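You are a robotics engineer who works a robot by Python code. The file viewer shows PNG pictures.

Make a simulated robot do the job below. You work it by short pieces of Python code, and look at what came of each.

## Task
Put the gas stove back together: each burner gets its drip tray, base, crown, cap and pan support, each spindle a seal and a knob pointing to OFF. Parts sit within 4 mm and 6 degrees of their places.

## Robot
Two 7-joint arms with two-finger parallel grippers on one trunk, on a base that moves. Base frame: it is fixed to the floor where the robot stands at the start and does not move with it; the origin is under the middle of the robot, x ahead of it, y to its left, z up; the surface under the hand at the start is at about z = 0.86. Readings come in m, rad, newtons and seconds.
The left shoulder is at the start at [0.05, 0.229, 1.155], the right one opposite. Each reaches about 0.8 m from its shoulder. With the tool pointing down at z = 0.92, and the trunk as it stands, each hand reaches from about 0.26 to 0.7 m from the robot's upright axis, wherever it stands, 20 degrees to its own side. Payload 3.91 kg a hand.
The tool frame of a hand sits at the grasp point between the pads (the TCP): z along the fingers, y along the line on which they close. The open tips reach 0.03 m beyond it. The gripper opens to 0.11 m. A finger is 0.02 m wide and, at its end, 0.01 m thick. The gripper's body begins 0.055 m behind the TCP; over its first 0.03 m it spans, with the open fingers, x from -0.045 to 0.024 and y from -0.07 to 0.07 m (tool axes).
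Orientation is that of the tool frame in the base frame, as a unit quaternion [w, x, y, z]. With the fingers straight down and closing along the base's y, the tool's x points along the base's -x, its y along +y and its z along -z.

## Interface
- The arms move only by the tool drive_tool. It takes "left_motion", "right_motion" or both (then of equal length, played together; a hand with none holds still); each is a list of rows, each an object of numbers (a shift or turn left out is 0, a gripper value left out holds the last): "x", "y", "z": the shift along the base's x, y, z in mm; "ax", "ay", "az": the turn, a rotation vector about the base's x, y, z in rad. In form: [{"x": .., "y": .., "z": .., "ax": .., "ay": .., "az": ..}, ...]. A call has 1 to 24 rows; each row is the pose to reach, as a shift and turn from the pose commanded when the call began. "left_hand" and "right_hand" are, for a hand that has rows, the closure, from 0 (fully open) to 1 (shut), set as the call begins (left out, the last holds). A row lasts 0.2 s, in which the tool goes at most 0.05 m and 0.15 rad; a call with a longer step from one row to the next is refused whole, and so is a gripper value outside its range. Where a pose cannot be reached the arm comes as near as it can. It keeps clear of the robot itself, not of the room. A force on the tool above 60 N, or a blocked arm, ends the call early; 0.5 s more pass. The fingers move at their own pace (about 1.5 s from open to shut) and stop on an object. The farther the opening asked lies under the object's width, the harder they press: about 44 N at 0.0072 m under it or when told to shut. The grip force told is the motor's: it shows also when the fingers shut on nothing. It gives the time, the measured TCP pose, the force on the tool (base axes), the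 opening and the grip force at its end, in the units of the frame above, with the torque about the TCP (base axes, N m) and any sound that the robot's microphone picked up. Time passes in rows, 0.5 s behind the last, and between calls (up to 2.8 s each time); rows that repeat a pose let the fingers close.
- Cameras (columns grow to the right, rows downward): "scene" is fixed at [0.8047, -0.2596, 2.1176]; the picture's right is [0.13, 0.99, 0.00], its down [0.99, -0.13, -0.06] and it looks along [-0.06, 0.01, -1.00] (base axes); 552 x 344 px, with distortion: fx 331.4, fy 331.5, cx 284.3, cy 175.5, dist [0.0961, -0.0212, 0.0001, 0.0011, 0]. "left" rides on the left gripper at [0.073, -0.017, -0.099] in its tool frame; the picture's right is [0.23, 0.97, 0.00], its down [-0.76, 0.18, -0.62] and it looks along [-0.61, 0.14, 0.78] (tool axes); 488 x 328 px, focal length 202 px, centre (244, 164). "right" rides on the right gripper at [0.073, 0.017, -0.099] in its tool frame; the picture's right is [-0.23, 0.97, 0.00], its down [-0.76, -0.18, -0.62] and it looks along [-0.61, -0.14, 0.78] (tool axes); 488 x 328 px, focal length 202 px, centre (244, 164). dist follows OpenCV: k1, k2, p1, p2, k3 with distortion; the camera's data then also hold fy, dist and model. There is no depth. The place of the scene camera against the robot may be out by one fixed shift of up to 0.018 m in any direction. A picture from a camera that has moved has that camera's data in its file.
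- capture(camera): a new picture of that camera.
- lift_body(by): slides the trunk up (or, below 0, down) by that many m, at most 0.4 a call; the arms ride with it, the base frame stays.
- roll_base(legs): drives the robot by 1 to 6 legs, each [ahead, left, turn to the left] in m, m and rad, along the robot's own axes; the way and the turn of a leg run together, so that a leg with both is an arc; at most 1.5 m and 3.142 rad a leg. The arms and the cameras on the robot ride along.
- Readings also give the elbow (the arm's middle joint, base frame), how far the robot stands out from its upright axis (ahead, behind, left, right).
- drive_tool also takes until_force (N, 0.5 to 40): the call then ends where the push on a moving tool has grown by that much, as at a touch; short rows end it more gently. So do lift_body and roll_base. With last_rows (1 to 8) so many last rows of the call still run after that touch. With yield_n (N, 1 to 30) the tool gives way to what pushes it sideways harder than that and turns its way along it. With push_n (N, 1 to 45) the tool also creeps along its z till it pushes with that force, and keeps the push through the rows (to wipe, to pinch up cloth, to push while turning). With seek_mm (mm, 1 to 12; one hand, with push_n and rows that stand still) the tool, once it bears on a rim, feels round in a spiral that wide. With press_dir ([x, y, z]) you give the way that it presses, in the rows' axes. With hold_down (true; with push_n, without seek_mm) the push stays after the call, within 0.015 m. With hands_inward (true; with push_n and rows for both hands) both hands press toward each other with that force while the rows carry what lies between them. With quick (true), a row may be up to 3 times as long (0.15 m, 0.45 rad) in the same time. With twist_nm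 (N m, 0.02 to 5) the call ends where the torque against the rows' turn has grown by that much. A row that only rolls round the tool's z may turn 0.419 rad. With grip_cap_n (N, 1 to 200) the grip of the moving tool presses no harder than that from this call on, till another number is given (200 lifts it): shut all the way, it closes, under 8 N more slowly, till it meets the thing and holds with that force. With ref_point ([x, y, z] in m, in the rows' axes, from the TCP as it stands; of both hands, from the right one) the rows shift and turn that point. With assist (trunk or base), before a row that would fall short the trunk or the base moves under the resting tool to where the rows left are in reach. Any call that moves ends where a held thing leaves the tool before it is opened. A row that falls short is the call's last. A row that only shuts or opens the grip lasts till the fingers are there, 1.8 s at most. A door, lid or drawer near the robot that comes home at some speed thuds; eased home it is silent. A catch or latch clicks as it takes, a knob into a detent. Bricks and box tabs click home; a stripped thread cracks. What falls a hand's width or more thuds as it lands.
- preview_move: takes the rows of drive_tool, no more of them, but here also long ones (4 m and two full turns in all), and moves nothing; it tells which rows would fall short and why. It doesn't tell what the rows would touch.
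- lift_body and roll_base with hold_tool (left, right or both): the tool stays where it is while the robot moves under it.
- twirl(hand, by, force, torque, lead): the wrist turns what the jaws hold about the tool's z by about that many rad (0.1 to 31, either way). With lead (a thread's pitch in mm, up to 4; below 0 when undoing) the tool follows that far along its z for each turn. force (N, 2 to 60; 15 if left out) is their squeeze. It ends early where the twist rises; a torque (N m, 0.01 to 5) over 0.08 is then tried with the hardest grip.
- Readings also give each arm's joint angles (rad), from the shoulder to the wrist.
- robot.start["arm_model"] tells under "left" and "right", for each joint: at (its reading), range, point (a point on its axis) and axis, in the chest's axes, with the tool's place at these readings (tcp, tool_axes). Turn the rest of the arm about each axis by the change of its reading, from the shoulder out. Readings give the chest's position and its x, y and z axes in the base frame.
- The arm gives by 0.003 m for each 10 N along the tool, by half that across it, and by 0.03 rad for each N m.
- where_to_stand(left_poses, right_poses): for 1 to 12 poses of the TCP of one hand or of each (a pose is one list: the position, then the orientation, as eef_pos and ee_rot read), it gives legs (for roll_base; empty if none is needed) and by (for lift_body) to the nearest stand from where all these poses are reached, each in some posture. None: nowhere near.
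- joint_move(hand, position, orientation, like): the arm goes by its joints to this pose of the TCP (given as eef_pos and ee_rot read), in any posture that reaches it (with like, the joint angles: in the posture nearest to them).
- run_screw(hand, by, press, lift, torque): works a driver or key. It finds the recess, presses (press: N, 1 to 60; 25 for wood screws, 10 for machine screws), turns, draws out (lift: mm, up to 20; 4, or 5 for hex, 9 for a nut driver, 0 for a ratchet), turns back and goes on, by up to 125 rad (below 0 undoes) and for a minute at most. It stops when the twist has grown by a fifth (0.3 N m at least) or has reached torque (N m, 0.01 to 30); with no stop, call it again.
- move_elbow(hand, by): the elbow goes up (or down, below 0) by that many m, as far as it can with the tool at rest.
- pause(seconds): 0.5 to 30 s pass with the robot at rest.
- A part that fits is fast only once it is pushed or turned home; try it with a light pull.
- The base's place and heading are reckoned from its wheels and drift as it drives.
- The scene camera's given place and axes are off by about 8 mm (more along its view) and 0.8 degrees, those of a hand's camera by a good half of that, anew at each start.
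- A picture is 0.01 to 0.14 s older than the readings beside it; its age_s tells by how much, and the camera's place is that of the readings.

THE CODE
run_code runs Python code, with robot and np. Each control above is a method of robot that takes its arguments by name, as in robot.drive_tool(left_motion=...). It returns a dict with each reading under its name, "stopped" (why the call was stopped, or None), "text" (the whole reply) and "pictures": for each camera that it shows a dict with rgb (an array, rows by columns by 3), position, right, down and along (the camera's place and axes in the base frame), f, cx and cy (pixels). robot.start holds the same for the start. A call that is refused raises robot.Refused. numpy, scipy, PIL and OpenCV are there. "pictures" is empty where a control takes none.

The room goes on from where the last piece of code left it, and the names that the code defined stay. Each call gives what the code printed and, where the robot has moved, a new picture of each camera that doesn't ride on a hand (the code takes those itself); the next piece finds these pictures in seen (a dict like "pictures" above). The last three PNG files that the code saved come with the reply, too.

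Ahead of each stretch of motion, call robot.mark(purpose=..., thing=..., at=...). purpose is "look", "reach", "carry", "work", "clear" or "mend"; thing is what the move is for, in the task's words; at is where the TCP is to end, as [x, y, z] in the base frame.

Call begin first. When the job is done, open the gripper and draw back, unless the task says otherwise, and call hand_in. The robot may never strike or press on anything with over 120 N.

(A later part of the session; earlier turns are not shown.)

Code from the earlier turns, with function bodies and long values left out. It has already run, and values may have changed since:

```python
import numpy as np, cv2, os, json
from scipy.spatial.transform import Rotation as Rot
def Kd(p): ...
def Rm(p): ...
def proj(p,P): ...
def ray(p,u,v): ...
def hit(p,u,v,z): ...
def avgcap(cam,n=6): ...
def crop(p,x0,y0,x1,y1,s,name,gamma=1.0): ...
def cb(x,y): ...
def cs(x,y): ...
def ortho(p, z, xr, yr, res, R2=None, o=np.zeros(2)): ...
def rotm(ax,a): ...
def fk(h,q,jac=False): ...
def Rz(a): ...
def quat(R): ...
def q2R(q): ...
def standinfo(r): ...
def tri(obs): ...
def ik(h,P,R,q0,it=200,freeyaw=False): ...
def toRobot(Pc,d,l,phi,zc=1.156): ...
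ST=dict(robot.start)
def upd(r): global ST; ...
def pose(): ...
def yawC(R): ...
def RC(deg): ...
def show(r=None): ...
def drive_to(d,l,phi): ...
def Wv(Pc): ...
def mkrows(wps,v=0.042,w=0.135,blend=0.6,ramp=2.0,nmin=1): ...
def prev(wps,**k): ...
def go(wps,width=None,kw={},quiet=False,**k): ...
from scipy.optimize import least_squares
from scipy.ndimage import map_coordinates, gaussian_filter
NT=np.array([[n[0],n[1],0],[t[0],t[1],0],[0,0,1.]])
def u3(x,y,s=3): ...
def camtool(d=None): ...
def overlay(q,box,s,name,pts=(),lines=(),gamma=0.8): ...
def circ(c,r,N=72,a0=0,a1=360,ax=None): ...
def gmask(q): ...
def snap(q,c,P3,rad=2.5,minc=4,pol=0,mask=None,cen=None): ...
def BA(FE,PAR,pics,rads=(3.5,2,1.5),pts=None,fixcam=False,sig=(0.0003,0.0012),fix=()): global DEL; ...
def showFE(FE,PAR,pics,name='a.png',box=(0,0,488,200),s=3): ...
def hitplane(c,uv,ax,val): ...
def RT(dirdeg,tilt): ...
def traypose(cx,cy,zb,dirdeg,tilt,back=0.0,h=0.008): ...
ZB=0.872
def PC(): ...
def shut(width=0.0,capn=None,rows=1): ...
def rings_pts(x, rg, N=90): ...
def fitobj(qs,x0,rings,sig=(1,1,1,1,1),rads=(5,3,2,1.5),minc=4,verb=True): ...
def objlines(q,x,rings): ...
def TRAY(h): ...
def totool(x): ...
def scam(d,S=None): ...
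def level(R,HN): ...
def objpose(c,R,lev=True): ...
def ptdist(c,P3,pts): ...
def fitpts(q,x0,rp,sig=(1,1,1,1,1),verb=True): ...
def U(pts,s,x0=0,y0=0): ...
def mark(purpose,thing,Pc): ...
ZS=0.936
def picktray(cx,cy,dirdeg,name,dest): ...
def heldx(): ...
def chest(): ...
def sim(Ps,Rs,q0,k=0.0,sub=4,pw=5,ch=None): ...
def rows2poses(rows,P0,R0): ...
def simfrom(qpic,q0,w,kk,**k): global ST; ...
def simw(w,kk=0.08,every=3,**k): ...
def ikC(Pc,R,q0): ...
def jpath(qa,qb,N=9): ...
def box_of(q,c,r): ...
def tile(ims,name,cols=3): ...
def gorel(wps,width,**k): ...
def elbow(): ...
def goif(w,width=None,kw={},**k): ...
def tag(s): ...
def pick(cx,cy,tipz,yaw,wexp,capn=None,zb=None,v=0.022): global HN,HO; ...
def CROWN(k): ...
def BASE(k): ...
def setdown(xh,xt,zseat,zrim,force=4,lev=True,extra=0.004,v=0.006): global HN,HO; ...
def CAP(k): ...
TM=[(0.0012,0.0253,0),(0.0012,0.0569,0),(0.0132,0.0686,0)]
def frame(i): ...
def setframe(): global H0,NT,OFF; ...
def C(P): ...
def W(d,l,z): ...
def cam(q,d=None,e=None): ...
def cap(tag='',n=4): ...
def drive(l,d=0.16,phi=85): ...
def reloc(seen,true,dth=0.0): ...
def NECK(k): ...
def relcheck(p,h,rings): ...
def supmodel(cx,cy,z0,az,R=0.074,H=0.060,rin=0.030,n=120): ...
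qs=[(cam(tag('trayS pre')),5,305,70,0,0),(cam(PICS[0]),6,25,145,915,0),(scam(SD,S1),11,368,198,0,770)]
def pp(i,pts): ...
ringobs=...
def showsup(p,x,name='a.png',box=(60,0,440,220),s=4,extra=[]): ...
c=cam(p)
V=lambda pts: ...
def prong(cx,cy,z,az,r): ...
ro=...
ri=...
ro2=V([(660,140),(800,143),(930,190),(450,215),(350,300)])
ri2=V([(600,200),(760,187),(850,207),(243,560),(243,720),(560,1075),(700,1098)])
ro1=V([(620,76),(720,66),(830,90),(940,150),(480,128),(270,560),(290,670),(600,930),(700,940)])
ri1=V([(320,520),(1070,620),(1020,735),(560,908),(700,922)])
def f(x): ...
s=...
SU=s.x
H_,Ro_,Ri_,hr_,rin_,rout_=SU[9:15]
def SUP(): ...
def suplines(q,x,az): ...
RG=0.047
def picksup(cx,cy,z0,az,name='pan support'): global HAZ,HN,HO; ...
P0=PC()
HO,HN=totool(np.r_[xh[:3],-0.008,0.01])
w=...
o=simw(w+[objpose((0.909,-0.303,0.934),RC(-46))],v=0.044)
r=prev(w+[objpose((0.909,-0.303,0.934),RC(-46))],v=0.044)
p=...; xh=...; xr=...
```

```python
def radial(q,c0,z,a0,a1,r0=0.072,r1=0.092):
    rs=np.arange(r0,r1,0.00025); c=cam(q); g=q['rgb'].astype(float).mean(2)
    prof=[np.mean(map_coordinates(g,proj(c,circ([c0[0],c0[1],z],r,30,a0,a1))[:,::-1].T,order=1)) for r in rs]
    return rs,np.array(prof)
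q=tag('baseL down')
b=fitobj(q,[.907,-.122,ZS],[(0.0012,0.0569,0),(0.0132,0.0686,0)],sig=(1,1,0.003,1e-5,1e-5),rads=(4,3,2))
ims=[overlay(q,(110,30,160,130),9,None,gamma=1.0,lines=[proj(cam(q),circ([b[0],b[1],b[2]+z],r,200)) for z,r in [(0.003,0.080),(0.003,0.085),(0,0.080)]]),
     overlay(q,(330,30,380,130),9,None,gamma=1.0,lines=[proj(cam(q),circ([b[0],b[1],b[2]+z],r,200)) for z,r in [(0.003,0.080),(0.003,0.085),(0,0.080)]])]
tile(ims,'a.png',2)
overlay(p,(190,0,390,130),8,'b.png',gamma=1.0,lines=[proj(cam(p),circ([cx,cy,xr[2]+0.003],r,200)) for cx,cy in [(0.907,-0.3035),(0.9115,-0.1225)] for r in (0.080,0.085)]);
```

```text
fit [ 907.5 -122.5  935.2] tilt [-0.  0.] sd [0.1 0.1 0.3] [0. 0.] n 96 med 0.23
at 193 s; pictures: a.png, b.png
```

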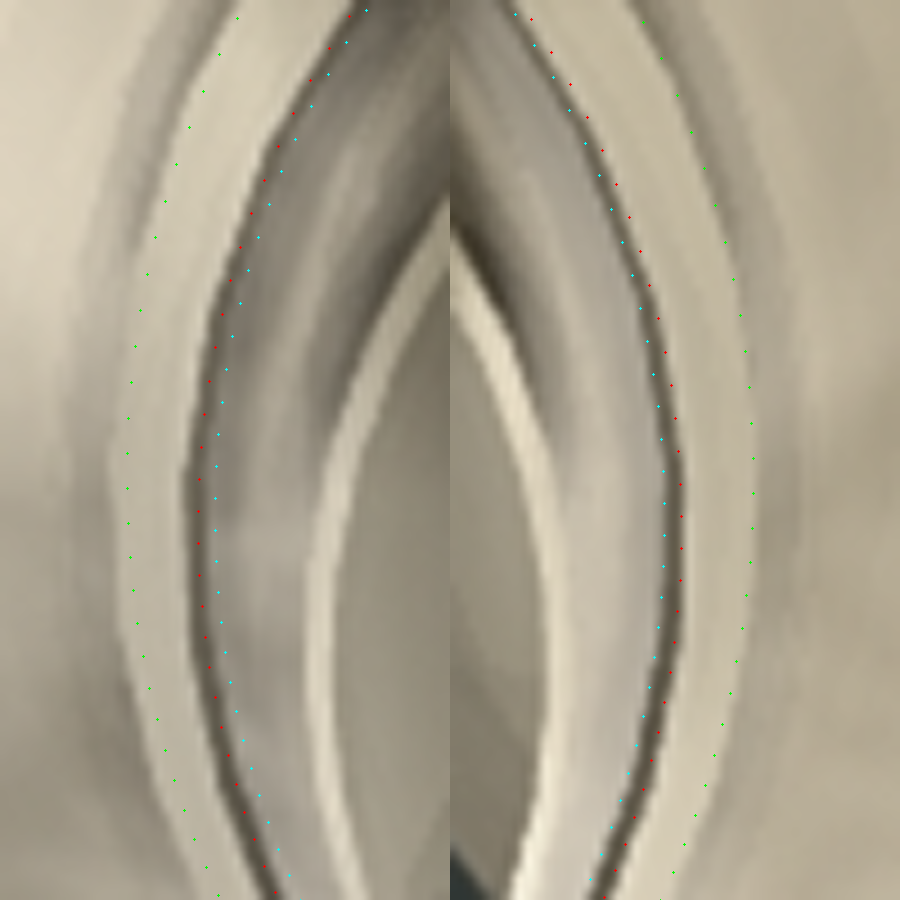

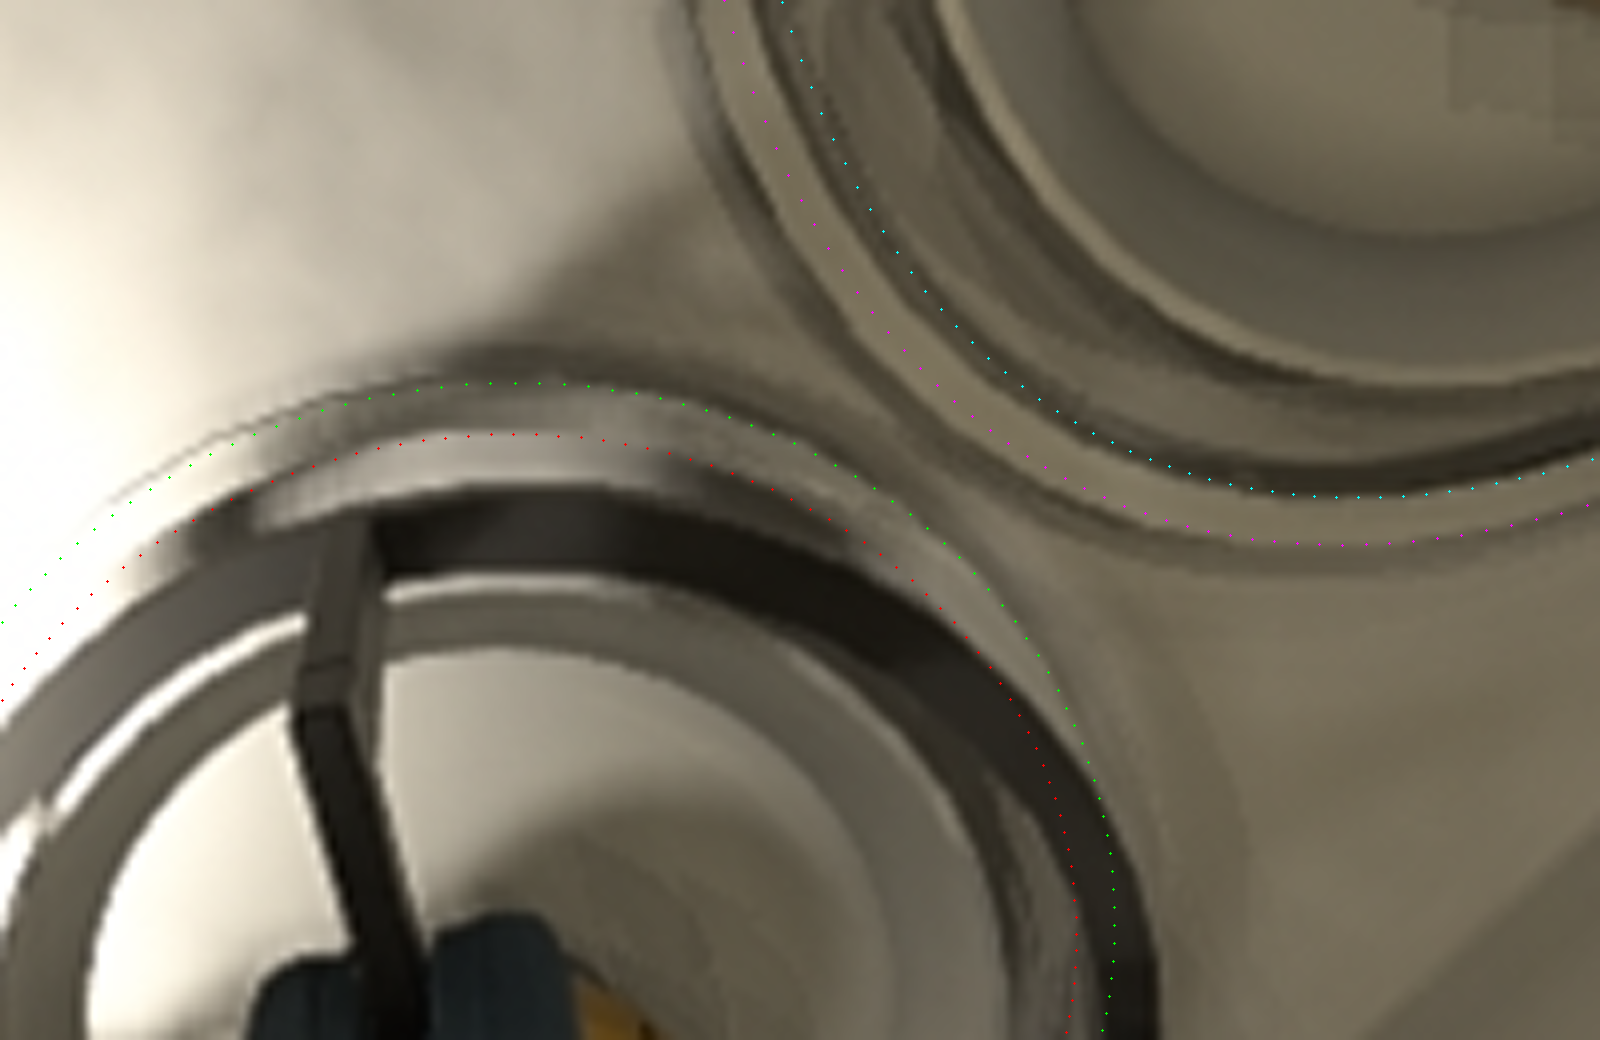

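```python
xh_=np.r_[0.9072,-0.3024,0.9612,0.004,0.005]
h=setdown(xh_,[0.9070,-0.3035],0.9352,0.940,force=4)
p=cap('sup1 down')
xh=fitobj(p,heldx(),SUP(),sig=(0.003,0.003,0.002,0.02,0.02),rads=(3,2,1.5))
xr=fitobj(p,[0.9066,-0.304,ZS],[(0.0012,0.0569,0),(0.0132,0.0686,0)],sig=(0.003,0.003,0.002,1e-5,1e-5),rads=(3,2))
overlay(p,(130,0,390,200),6,'a.png',gamma=0.9,lines=suplines(p,xh,yawC(pose()[1]))+objlines(p,xr,TM[1:]));
```

```text
t 195.8 stop stopped in row 8 (right hand): the force on the tool changed by as much as was asked; the commanded pose now lies on the row's line, as far along as the tool got C [ 0.8747 -0.2691  1.0148] yaw -46.2 tilt [ 0.67 -0.72] F [-0.4, -0.2, -2.0] T [0.16, 0.06, 0.0] w 0.0043 44.0 q [1.408, 2.494, -1.567, 0.785, -1.424, 1.581, -2.553]
part at [ 908.4 -303.9  936.5] seat 935.2 tilt [-0.2 -0.2]
fit [ 907.4 -304.   937.1] tilt [-0.1 -0.3] sd [0.2 0.2 0.5] [0.5 0.4] n 73 med 0.3
fit [ 906.7 -304.1  935.8] tilt [-0. -0.] sd [0.2 0.2 0.5] [0. 0.] n 94 med 0.24
at 196 s; pictures: scene, a.png
```

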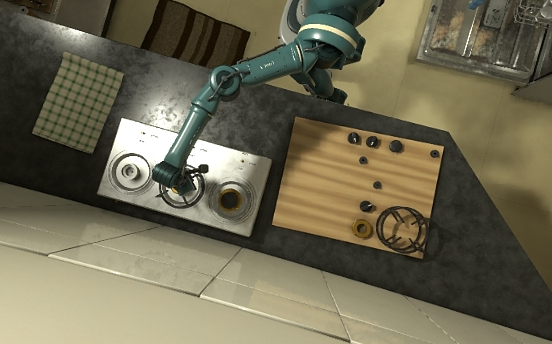

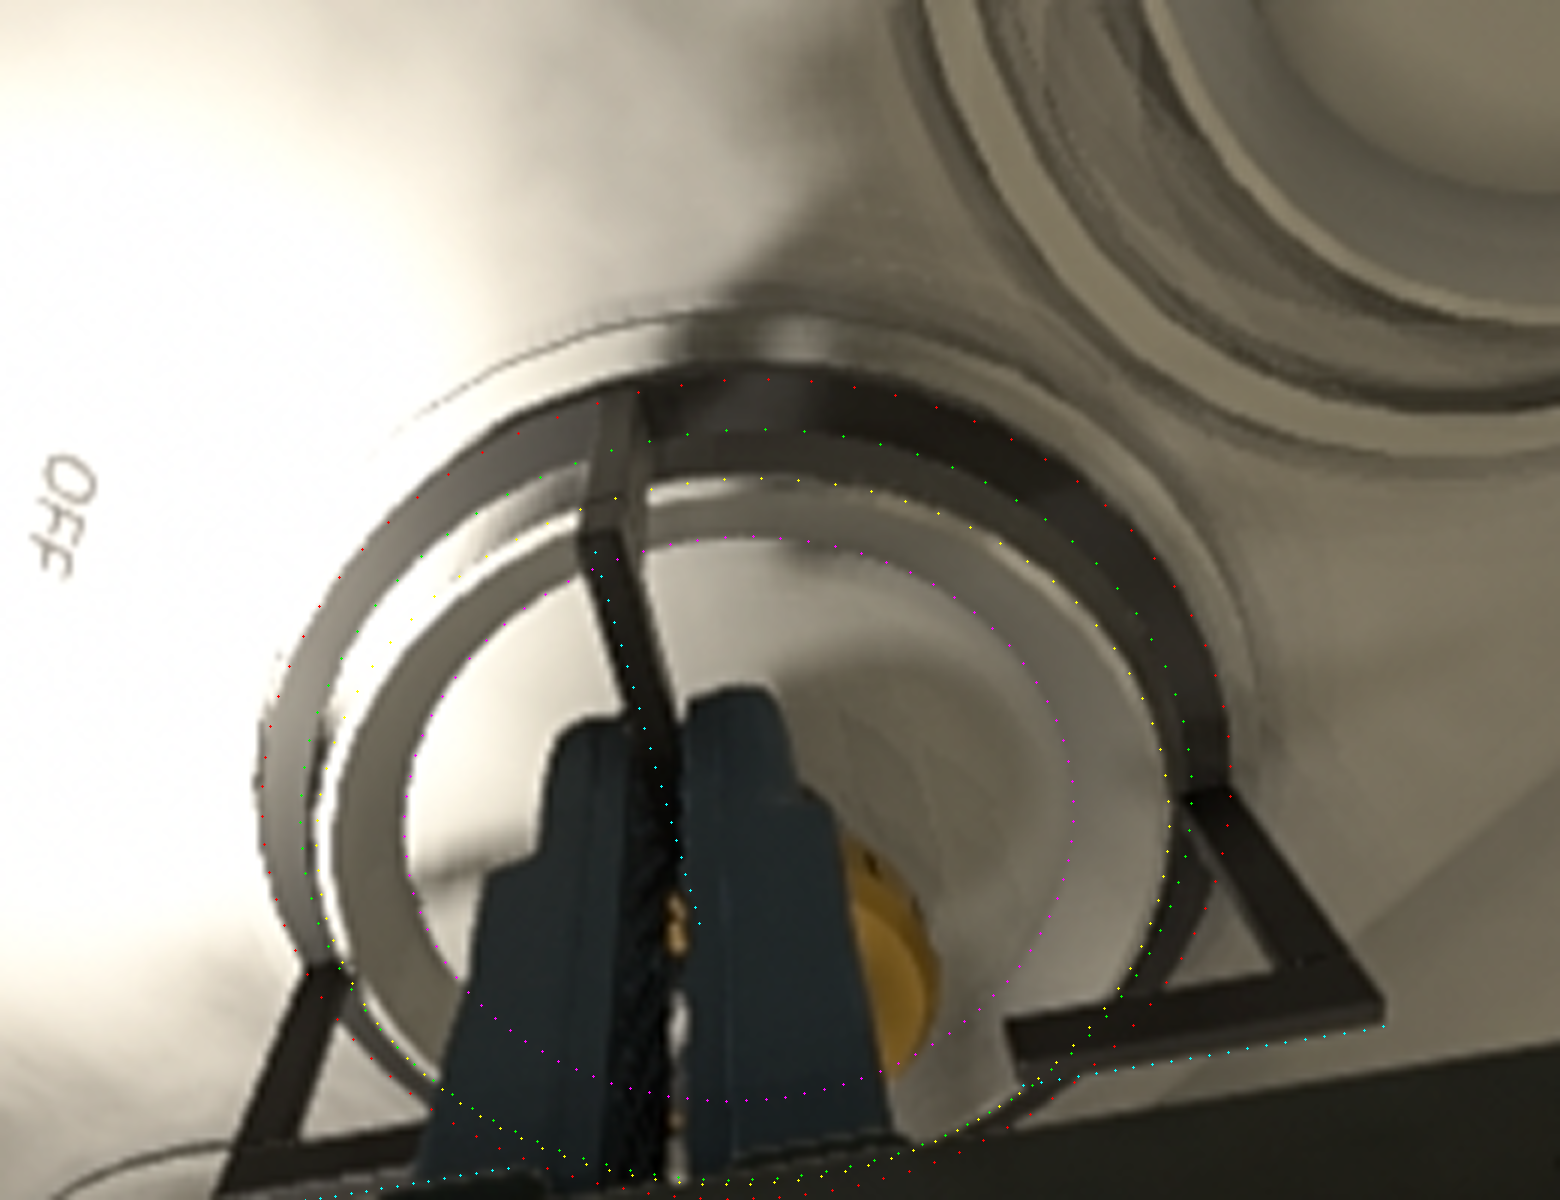

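```python
P0=PC()
mark('clear','pan support',P0+[0,0,0.045])
gorel([(P0+[-0.003,0.005,0.045],-46)],0.024,v=0.03)
p=cap('sup1 seated')
xh=fitobj(p,[0.907,-0.3037,ZS],SUP(),sig=(0.003,0.003,0.003,0.03,0.03),rads=(3,2,1.5))
xr=fitobj(p,[0.9066,-0.304,ZS],[(0.0012,0.0569,0),(0.0132,0.0686,0)],sig=(0.003,0.003,0.003,1e-5,1e-5),rads=(3,2))
im1=overlay(p,(130,0,390,200),3,None,gamma=0.9,lines=suplines(p,xh,-46))
g=prong(SU[2],SU[3],ZB+2*H_+0.06,229,RG)
mark('reach','pan support',g-[0,0,0.04])
w=[((0.865,-0.05,1.06),-30),((0.83,0.36,1.065),35),(g,48)]
o=simw(w,v=0.046); r=prev(w,v=0.046)
if 'every row' in r['text'] and o[:,9].min()>1.05:
    go(w,v=0.046); print(elbow())
    p=cap('sup2 pre')
    x=fitobj(p,[SU[2],SU[3],ZB+SU[15]+H_],SUP(),sig=(0.003,0.003,0.001,1e-4,1e-4),rads=(2.5,2,1.5))
    im2=overlay(p,(170,30,350,190),6,None,gamma=0.7,lines=suplines(p,x,48.5)); tile([im1,im2],'a.png',2)
```

```text
t 197.5 stop None C [ 0.8712 -0.2639  1.0612] yaw -45.9 tilt [0.07 0.34] F [0.1, 0.2, 0.7] T [-0.02, -0.03, 0.01] w 0.0245 0.0 q [1.312, 2.484, -1.489, 0.738, -1.372, 1.67, -2.578]
fit [ 907.5 -302.8  935.5] tilt [-2.  -0.5] sd [0.3 0.2 0.9] [0.6 0.9] n 84 med 0.44
fit [ 907.1 -303.7  935.8] tilt [-0.  0.] sd [0.3 0.2 0.7] [0. 0.] n 89 med 0.22
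[[ 1.31  2.51 -1.48  0.82 -1.36  1.66 -2.54  0.58 -0.18  1.22  0.  ]
 [ 1.42  2.52 -1.34  1.27 -1.49  1.75 -2.25  0.58 -0.19  1.2   0.  ]
 [ 1.37  2.37 -1.29  1.5  -1.44  1.72 -2.12  0.61 -0.16  1.2   0.  ]
 [ 1.28  2.11 -1.17  1.54 -1.43  1.72 -2.18  0.66 -0.09  1.2   0.  ]
 [ 1.19  1.73 -0.95  1.39 -1.56  1.82 -2.34  0.71  0.01  1.18  0.  ]
 [ 1.37  1.24 -0.88  1.   -1.92  1.95 -2.71  0.7   0.16  1.15  0.  ]
 [ 1.49  1.07 -0.96  0.77 -2.    1.91 -2.88  0.68  0.21  1.15  0.  ]]
rows 18 min elbow z 1.145 max err 0.0013 max dq 0.17
18 rows: every row is in reach
t 201.5 stop None C [0.822  0.4527 1.0527] yaw 48.3 tilt [0.03 0.12] F [0.1, -0.9, -0.2] T [-0.02, 0.02, -0.01] w 0.0245 0.1 q [1.447, 1.073, -0.902, 0.787, -2.028, 1.911, -2.88]
[0.678 0.203 1.15 ]
fit [852.1 488.5 933.8] tilt [0. 0.] sd [0.2 0.2 0.5] [0. 0.] n 88 med 0.31
at 201 s; pictures: scene
```

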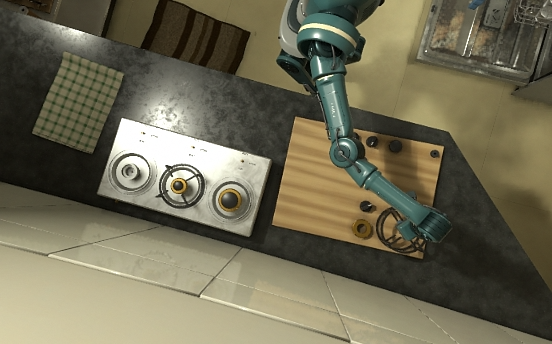

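```python
q=tag('sup1 seated')
overlay(q,(130,10,390,200),6,'c.png',gamma=0.9,lines=suplines(q,np.array([0.9072,-0.3035,0.9358,0,0]),-46))
overlay(p,(170,30,350,190),7,'b.png',gamma=0.7,lines=suplines(p,x,48.5));
```

```text
at 201 s; pictures: c.png, b.png
```

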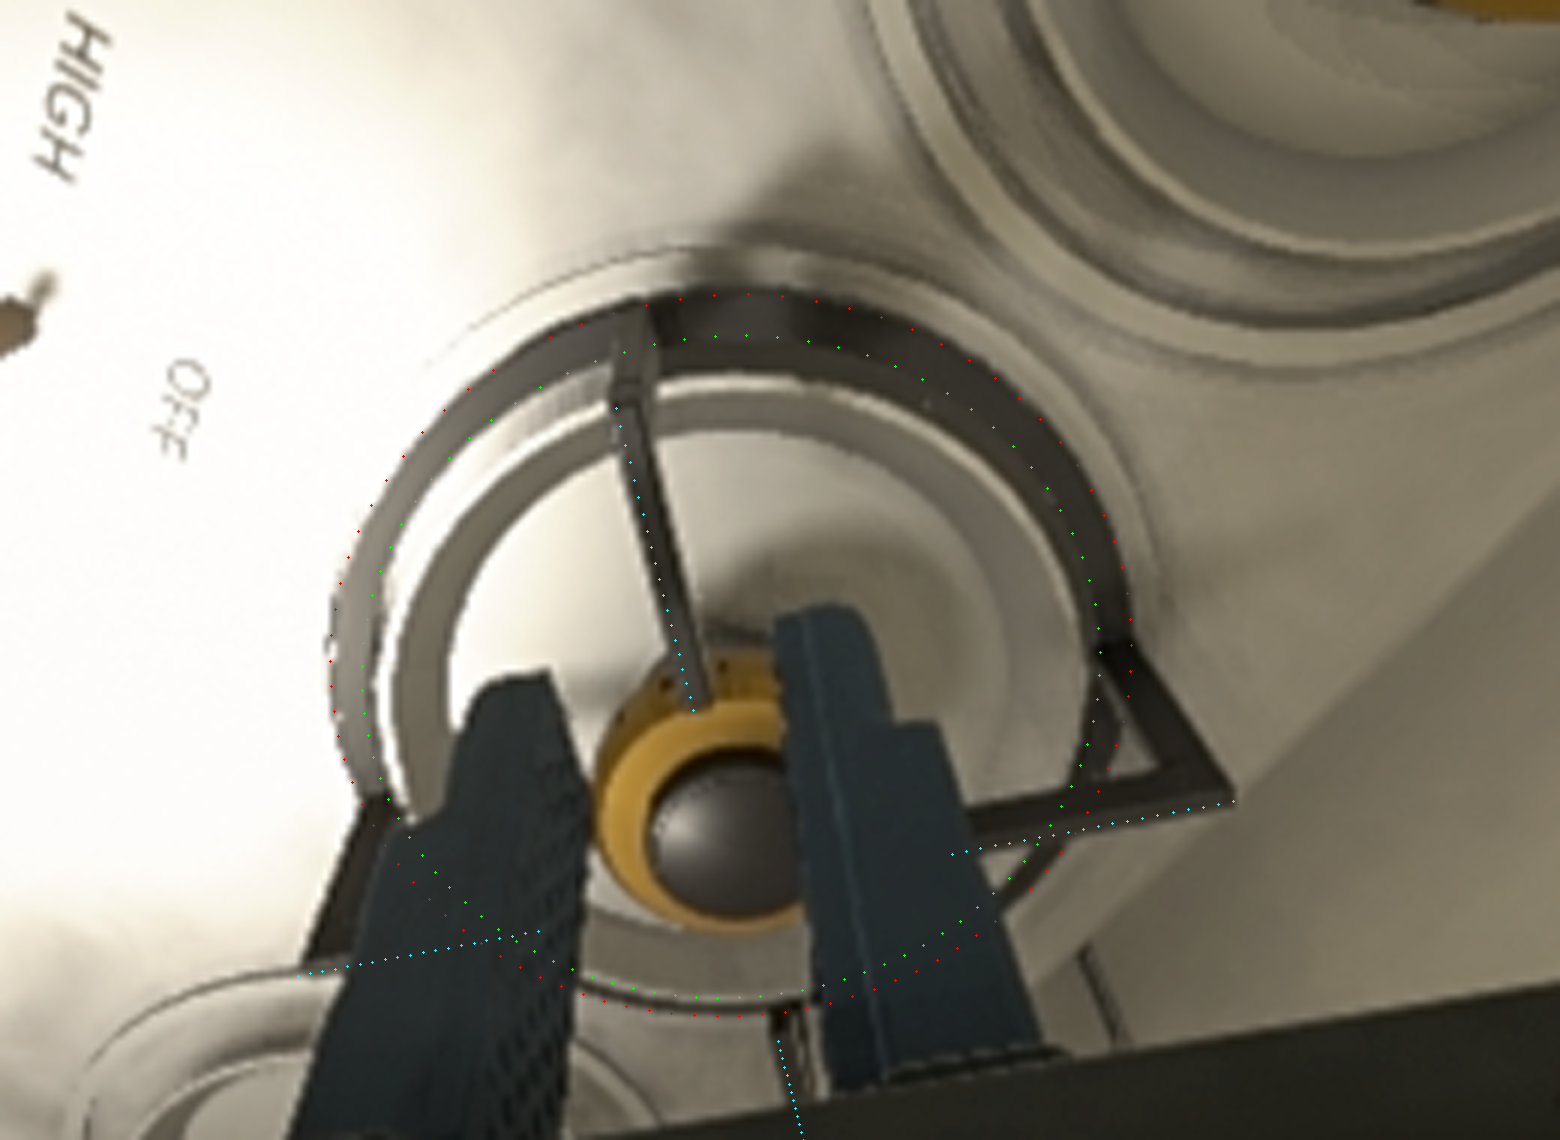

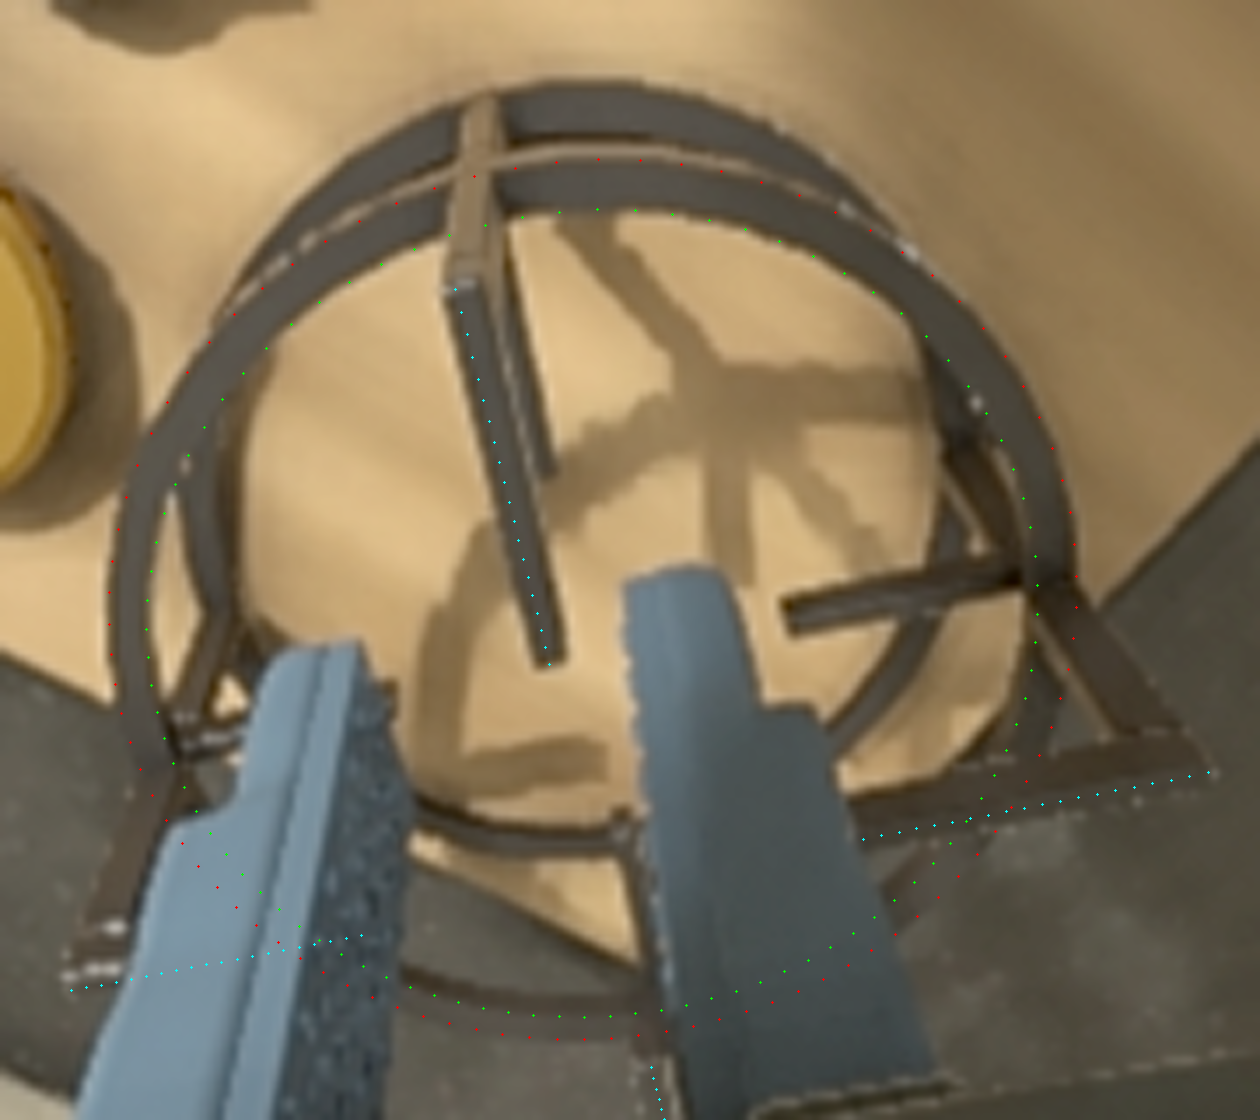

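```python
picksup(0.8523,0.4883,0.9332,48.2)
mark('carry','pan support',(0.877,-0.089,1.015))
P0=PC(); HN=HN+np.array([0.012,0,0])*0  # level as gripped
w=[(P0+[0,0,0.03],48),objpose((0.865,0.33,1.012),RC(22),False),objpose((0.905,-0.08,1.012),RC(-42),False),objpose((0.9095,-0.122,1.003),RC(-45.7),False),objpose((0.9095,-0.122,0.962),RC(-45.7),False)]
o=simw(w,v=0.04,blend=0.5); r=prev(w,v=0.04,blend=0.5)
if 'every row' in r['text'] and o[:,9].min()>1.05:
    go(w,v=0.04,blend=0.5); print(elbow())
    p=cap('sup2 hover')
    xh=fitobj(p,heldx(),SUP(),sig=(0.003,0.003,0.001,0.02,0.02),rads=(3,2,1.5)); print(heldx().round(4))
    xr=fitobj(p,[0.9095,-0.122,ZS],[(0.0012,0.0569,0),(0.0132,0.0686,0)],sig=(0.003,0.003,0.002,1e-5,1e-5),rads=(4,3,2))
    RIDGE=[(0.003,0.0806,0),(0.003,0.0855,0)]
    overlay(p,(130,0,390,200),6,'d.png',gamma=0.9,lines=suplines(p,xh,yawC(pose()[1]))+objlines(p,xr,TM[1:]+RIDGE))
```

```text
rows 5 min elbow z 1.139 max err 0.0 max dq 0.03
[ 1.37  1.11 -0.97  0.84 -1.92  1.81 -2.84  0.68  0.19  1.14  0.  ]
5 rows: every row is in reach
t 202.7 stop None C [0.8211 0.4514 1.0147] yaw 48.2 tilt [0.03 0.12] F [-1.1, 0.1, 0.2] T [-0.02, -0.02, 0.02] w 0.0245 0.0 q [1.332, 1.103, -0.895, 0.838, -1.97, 1.831, -2.848]
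t 203.5 stop None C [0.8209 0.4515 1.0148] yaw 48.2 tilt [-0.04  0.21] F [0.2, -0.1, 0.7] T [0.05, -0.01, 0.03] w 0.0044 43.7 q [1.332, 1.103, -0.895, 0.838, -1.969, 1.831, -2.848]
[[ 1.36  1.11 -0.91  0.85 -1.96  1.85 -2.84  0.68  0.19  1.14  0.  ]
 [ 1.32  1.4  -0.88  1.19 -1.79  1.96 -2.47  0.71  0.11  1.15  0.  ]
 [ 1.27  1.77 -0.94  1.44 -1.55  1.91 -2.17  0.7   0.    1.18  0.  ]
 [ 1.28  2.1  -1.07  1.53 -1.43  1.82 -2.02  0.67 -0.09  1.21  0.  ]
 [ 1.3   2.33 -1.18  1.48 -1.4   1.78 -1.95  0.62 -0.14  1.22  0.  ]
 [ 1.33  2.46 -1.3   1.31 -1.42  1.73 -1.98  0.59 -0.17  1.22  0.  ]
 [ 1.38  2.47 -1.4   1.32 -1.44  1.66 -1.98  0.59 -0.18  1.2   0.  ]]
rows 18 min elbow z 1.138 max err 0.0002 max dq 0.16
18 rows: every row is in reach
t 207.5 stop None C [ 0.8759 -0.0866  1.042 ] yaw -45.8 tilt [-0.22  0.05] F [-0.3, 0.0, -2.3] T [0.13, 0.07, 0.01] w 0.0043 43.9 q [1.288, 2.473, -1.428, 1.316, -1.349, 1.597, -1.991]
[ 0.59  -0.171  1.222]
fit [ 909.6 -120.8  962. ] tilt [0.  0.3] sd [0.2 0.2 0.4] [0.7 0.4] n 86 med 0.36
[ 0.9083 -0.1204  0.9603 -0.0022  0.006 ]
fit [ 910.1 -120.6  935.4] tilt [ 0. -0.] sd [0.2 0.2 0.6] [0. 0.] n 101 med 0.25
at 208 s; pictures: scene, d.png
```

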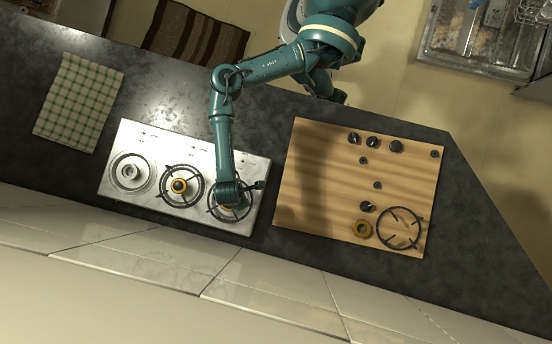

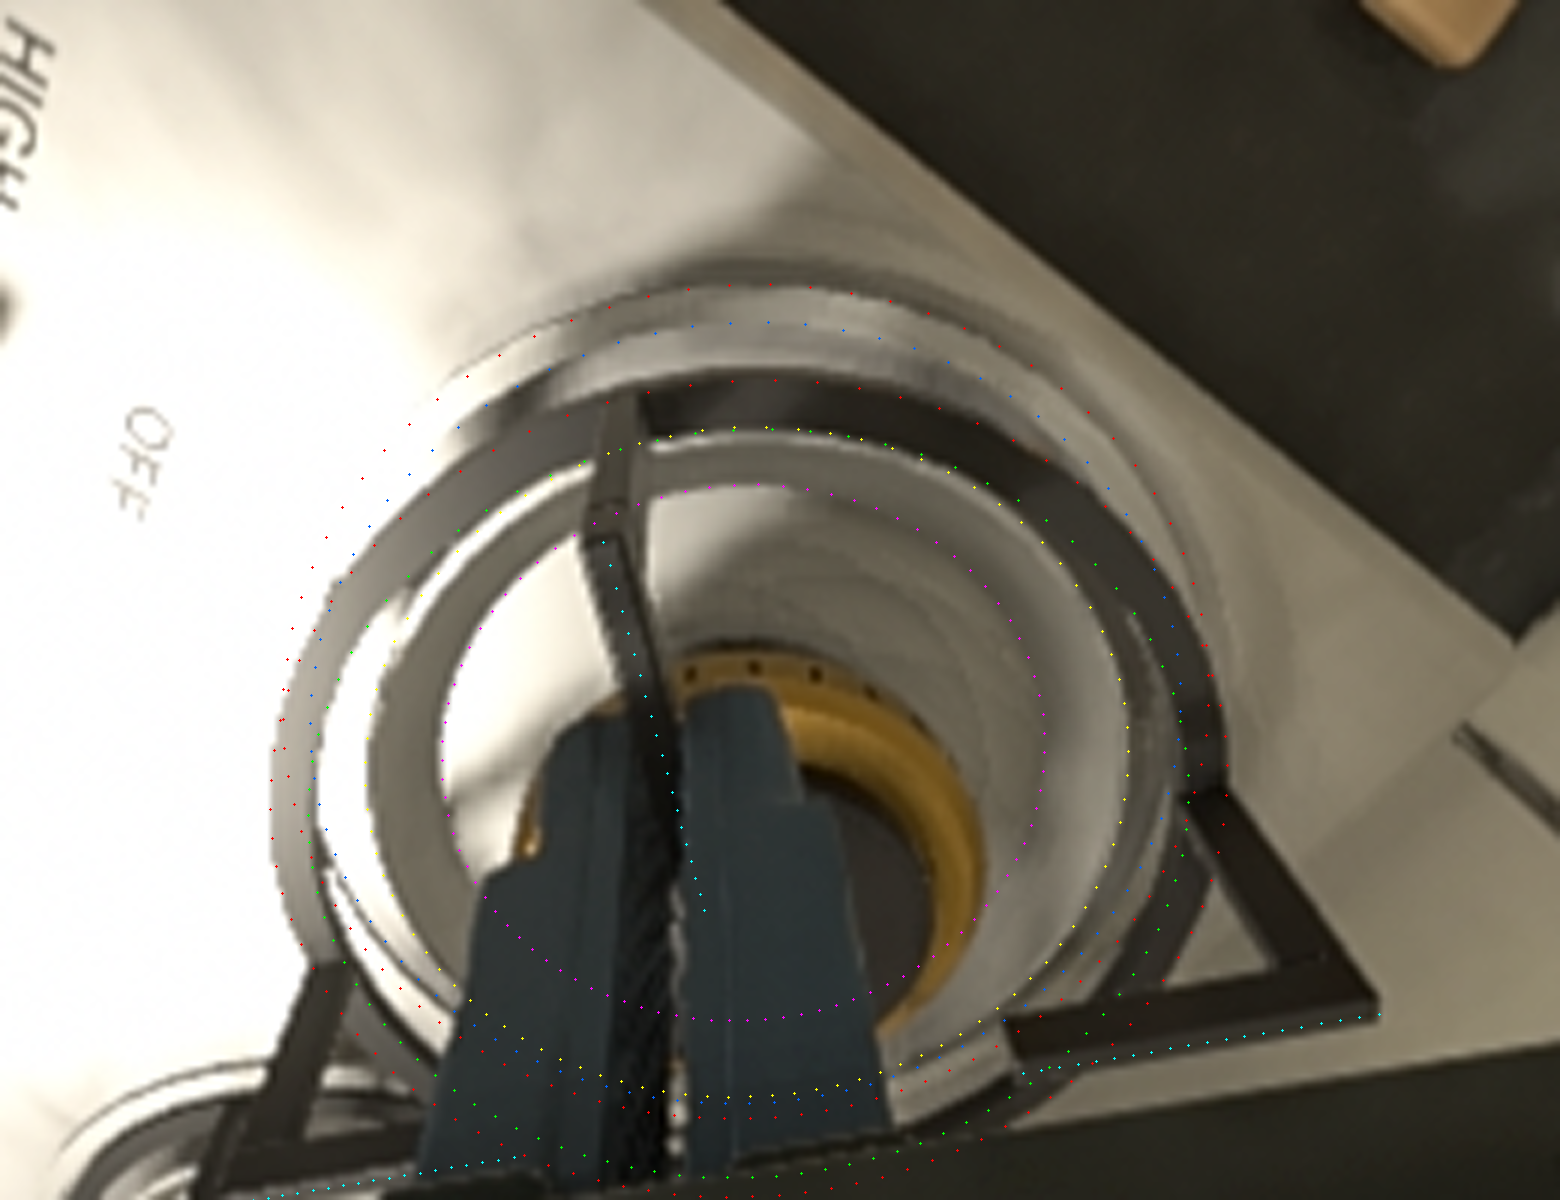

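```python
h=setdown(np.r_[0.9094,-0.1207,0.9615,0.0,0.005],[0.9096,-0.1207],0.9352,0.940,force=4)
p=cap('sup2 down')
xh=fitobj(p,heldx(),SUP(),sig=(0.003,0.003,0.002,0.02,0.02),rads=(3,2,1.5))
xr=fitobj(p,[0.910,-0.1207,ZS],[(0.0012,0.0569,0),(0.0132,0.0686,0)],sig=(0.003,0.003,0.002,1e-5,1e-5),rads=(3,2))
overlay(p,(130,0,390,200),5,'a.png',gamma=0.9,lines=suplines(p,xh,yawC(pose()[1]))+objlines(p,xr,TM[1:]));
```

```text
t 209.8 stop stopped in row 8 (right hand): the force on the tool changed by as much as was asked; the commanded pose now lies on the row's line, as far along as the tool got C [ 0.8769 -0.0881  1.0151] yaw -45.6 tilt [ 0.18 -0.26] F [0.5, 0.5, -1.9] T [0.13, 0.08, 0.0] w 0.0043 43.8 q [1.363, 2.47, -1.496, 1.342, -1.405, 1.553, -1.977]
part at [ 911.  -122.6  935. ] seat 935.2 tilt [-0.3 -0.1]
fit [ 910.5 -123.   935.2] tilt [ 0.1 -0.2] sd [0.2 0.2 0.5] [0.6 0.4] n 86 med 0.4
fit [ 909.8 -121.4  935.8] tilt [-0.  0.] sd [0.2 0.2 0.5] [0. 0.] n 92 med 0.21
at 210 s; pictures: scene, a.png
```

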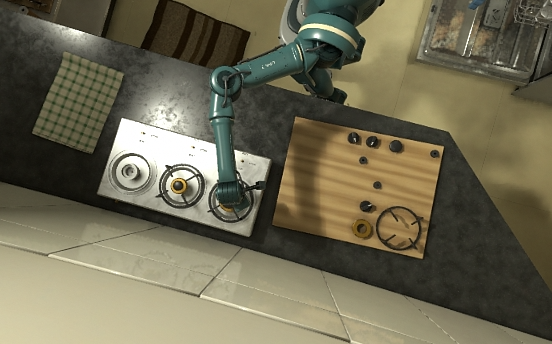

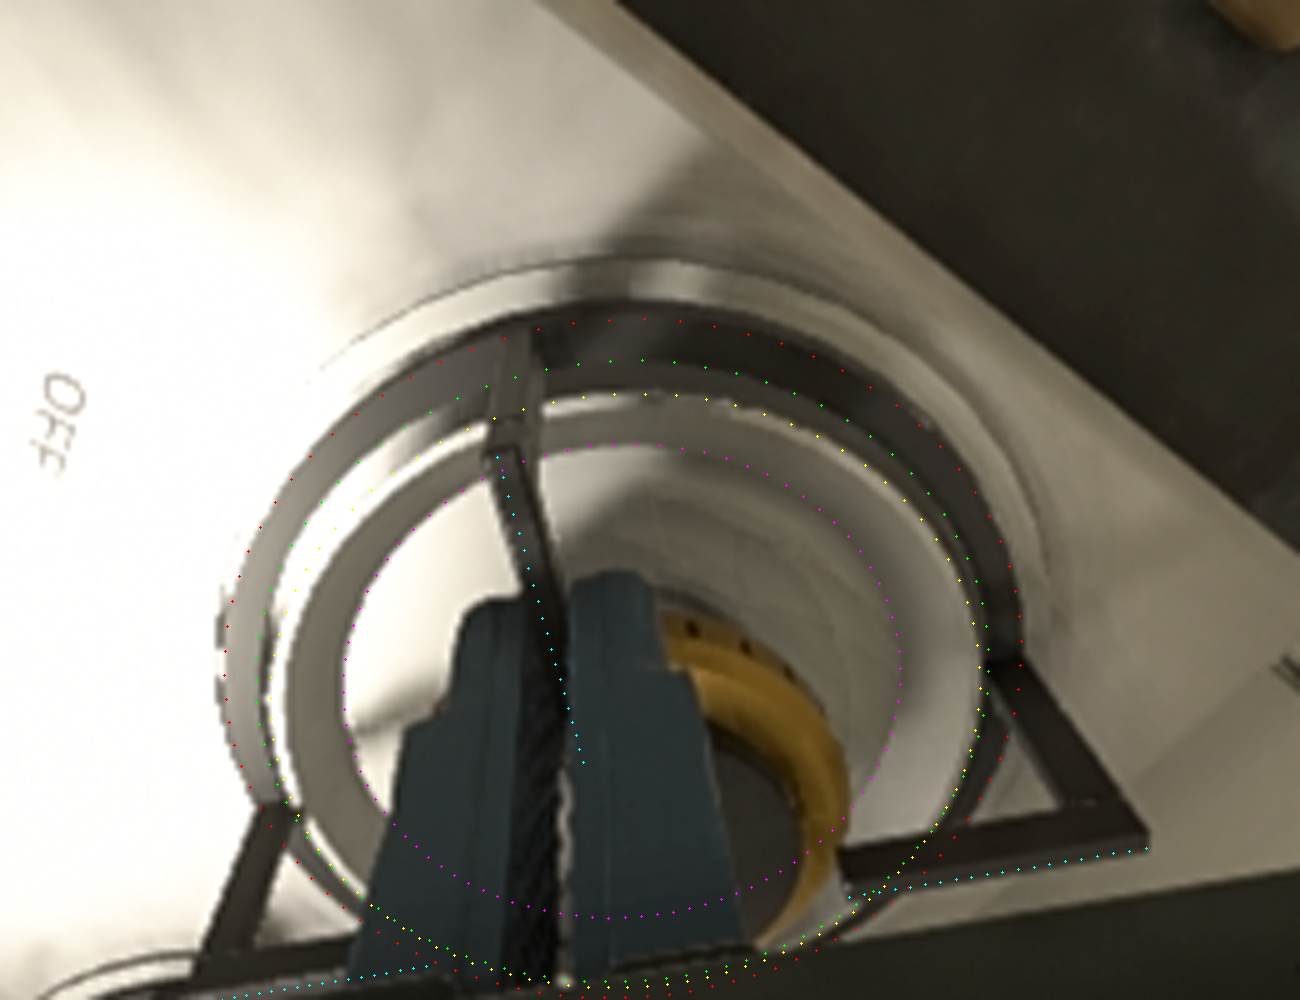

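```python
print(PC(), pose() if False else '')
tgt=PC()+np.array([-0.003,0.005,0.045])
mark('clear','pan support',tgt)
r=gorel([(tgt,-46)],0.024,v=0.03)
show(r) if r is not None else None
q=cap('Lsup_rel')
from PIL import Image
Image.fromarray(q['rgb']).resize((976,656),Image.LANCZOS).save('Lsup_rel.png')
import inspect
```

```text
[ 0.87685054 -0.08814913  1.0151    ] 
t 211.6 stop None C [ 0.8736 -0.0827  1.0613] yaw -46.1 tilt [0.19 0.32] F [-0.2, -0.4, 0.7] T [-0.04, 0.02, -0.01] w 0.0245 0.1 q [1.285, 2.482, -1.381, 1.332, -1.351, 1.63, -1.969]
t 211.6 stop None C [ 0.8736 -0.0827  1.0613] yaw -46.1 tilt [0.19 0.32] F [-0.2, -0.4, 0.7] T [-0.04, 0.02, -0.01] w 0.0245 0.1 q [1.285, 2.482, -1.381, 1.332, -1.351, 1.63, -1.969]
at 212 s; pictures: scene, Lsup_rel.png
```

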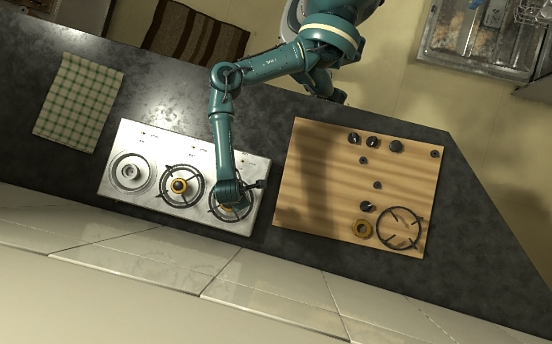

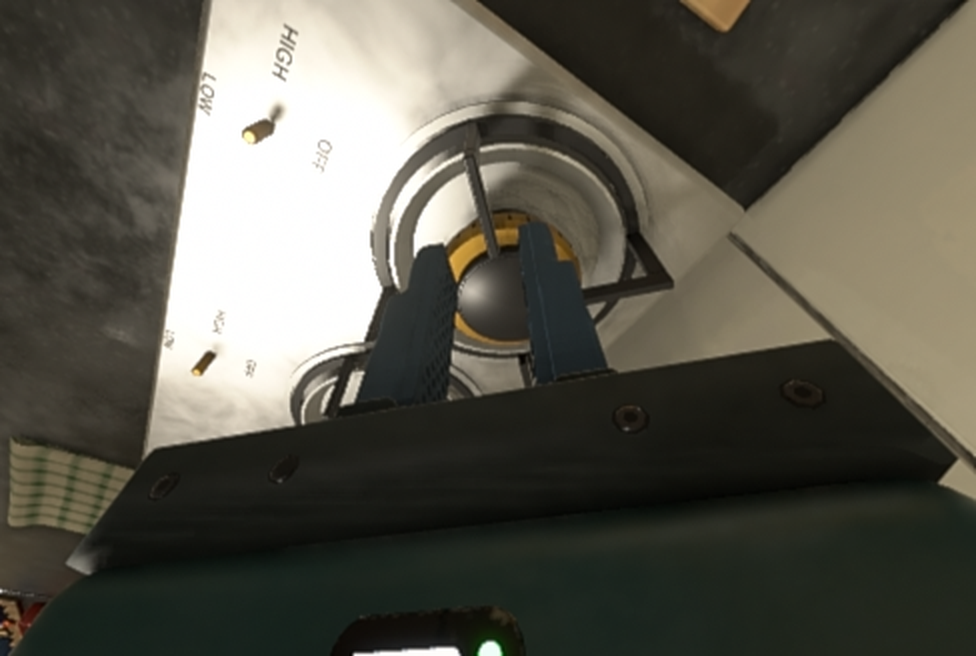

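```python
c=(0.8894,0.3586)
mark('reach','burner crown',(c[0],c[1],0.9075))
w=[((0.865,0.10,1.06),-60),((c[0]-0.003,c[1]-0.02,1.0),-85),((c[0],c[1],0.957),-85)]
o=simw(w,every=0); print(o[-1].round(2), o[:,10].max(), o[:,9].min())
r=goif(w,width=0.082)
q=cap('crownM_pre')
x=fitobj(q,(c[0],c[1],ZB),CROWN(0.006),sig=(1,1,1e-4,1e-3,1e-3))
im=overlay(q,(100,40,400,290),3,'crownM_pre.png',lines=objlines(q,x,CROWN(0.006)))
print(CROWN(0.006), CAP(0.006), BASE(0.006))
```

```text
rows 14 min elbow z 1.122 max err 0.0004 max dq 0.16
[ 1.02  1.32 -0.78  0.86 -1.83  1.67 -0.69  0.7   0.12  1.12  0.  ] 0.0003669045544205913 1.1223546884189985
rows 14 min elbow z 1.122 max err 0.0004 max dq 0.16
14 rows: every row is in reach
t 214.9 stop None C [0.8909 0.3579 0.9538] yaw -84.9 tilt [-0.23  0.14] F [-1.3, -0.2, 0.1] T [-0.01, 0.01, 0.0] w 0.0823 0.1 q [1.108, 1.337, -0.937, 0.85, -1.765, 1.639, -0.696]
fit [888.1 358.4 872. ] tilt [0. 0.] sd [0.1 0.1 0.1] [0.1 0.1] n 180 med 0.12
[(0.0175, 0.017800000000000003, 0), (0.0175, 0.030900000000000004, 0)] [(0.01, 0.0228, 0)] [(0.024, 0.0288, 0), (0.024, 0.024, 0)]
at 215 s; pictures: scene, crownM_pre.png
```

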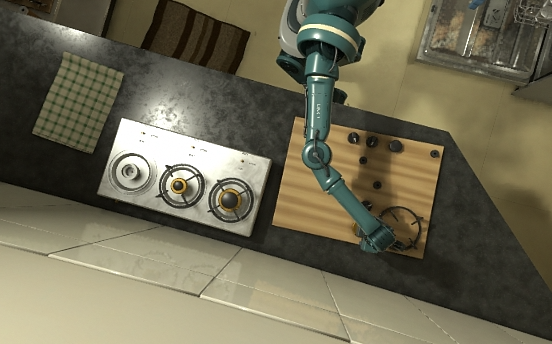

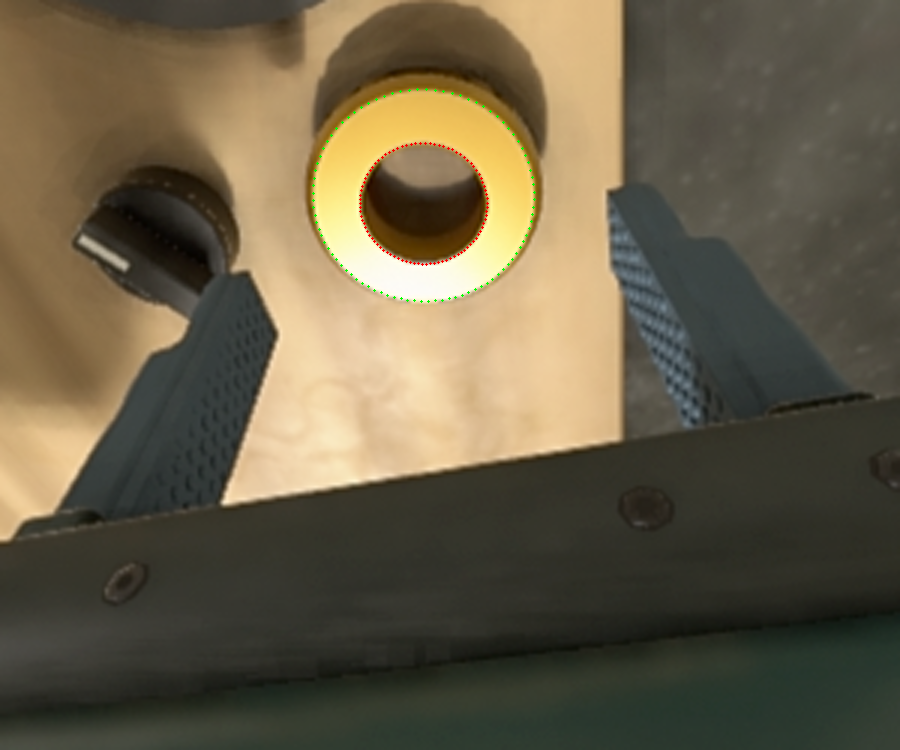

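```python
xc=x.copy()
c_=cam(q)
im=overlay(q,(110,80,200,160),10,'knob3_zoom.png',gamma=0.55)
for z in (0.872,0.878,0.884):
    print(z,[ (hit(c_,u,z)*1e3).round(1) for u in U([(590,160)],10,110,80)])
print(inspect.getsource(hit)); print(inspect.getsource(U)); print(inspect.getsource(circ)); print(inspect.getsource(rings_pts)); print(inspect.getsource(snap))
Image.fromarray(q['rgb']).resize((976,656),Image.LANCZOS).save('crownM_full.png')
```

```text
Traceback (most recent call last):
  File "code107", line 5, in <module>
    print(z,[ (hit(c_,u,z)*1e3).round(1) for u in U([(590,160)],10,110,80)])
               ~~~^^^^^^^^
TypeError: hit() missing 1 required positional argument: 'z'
at 215 s; pictures: knob3_zoom.png
```

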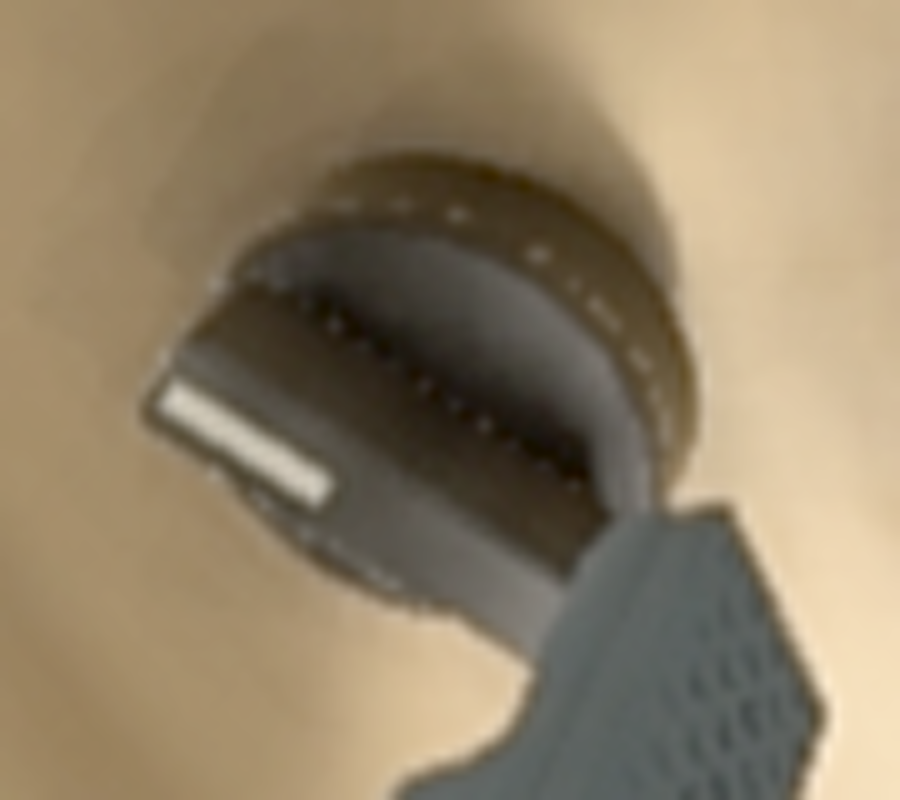

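```python
Image.fromarray(q['rgb']).resize((976,656),Image.LANCZOS).save('crownM_full.png')
```

```text
at 215 s; pictures: crownM_full.png
```

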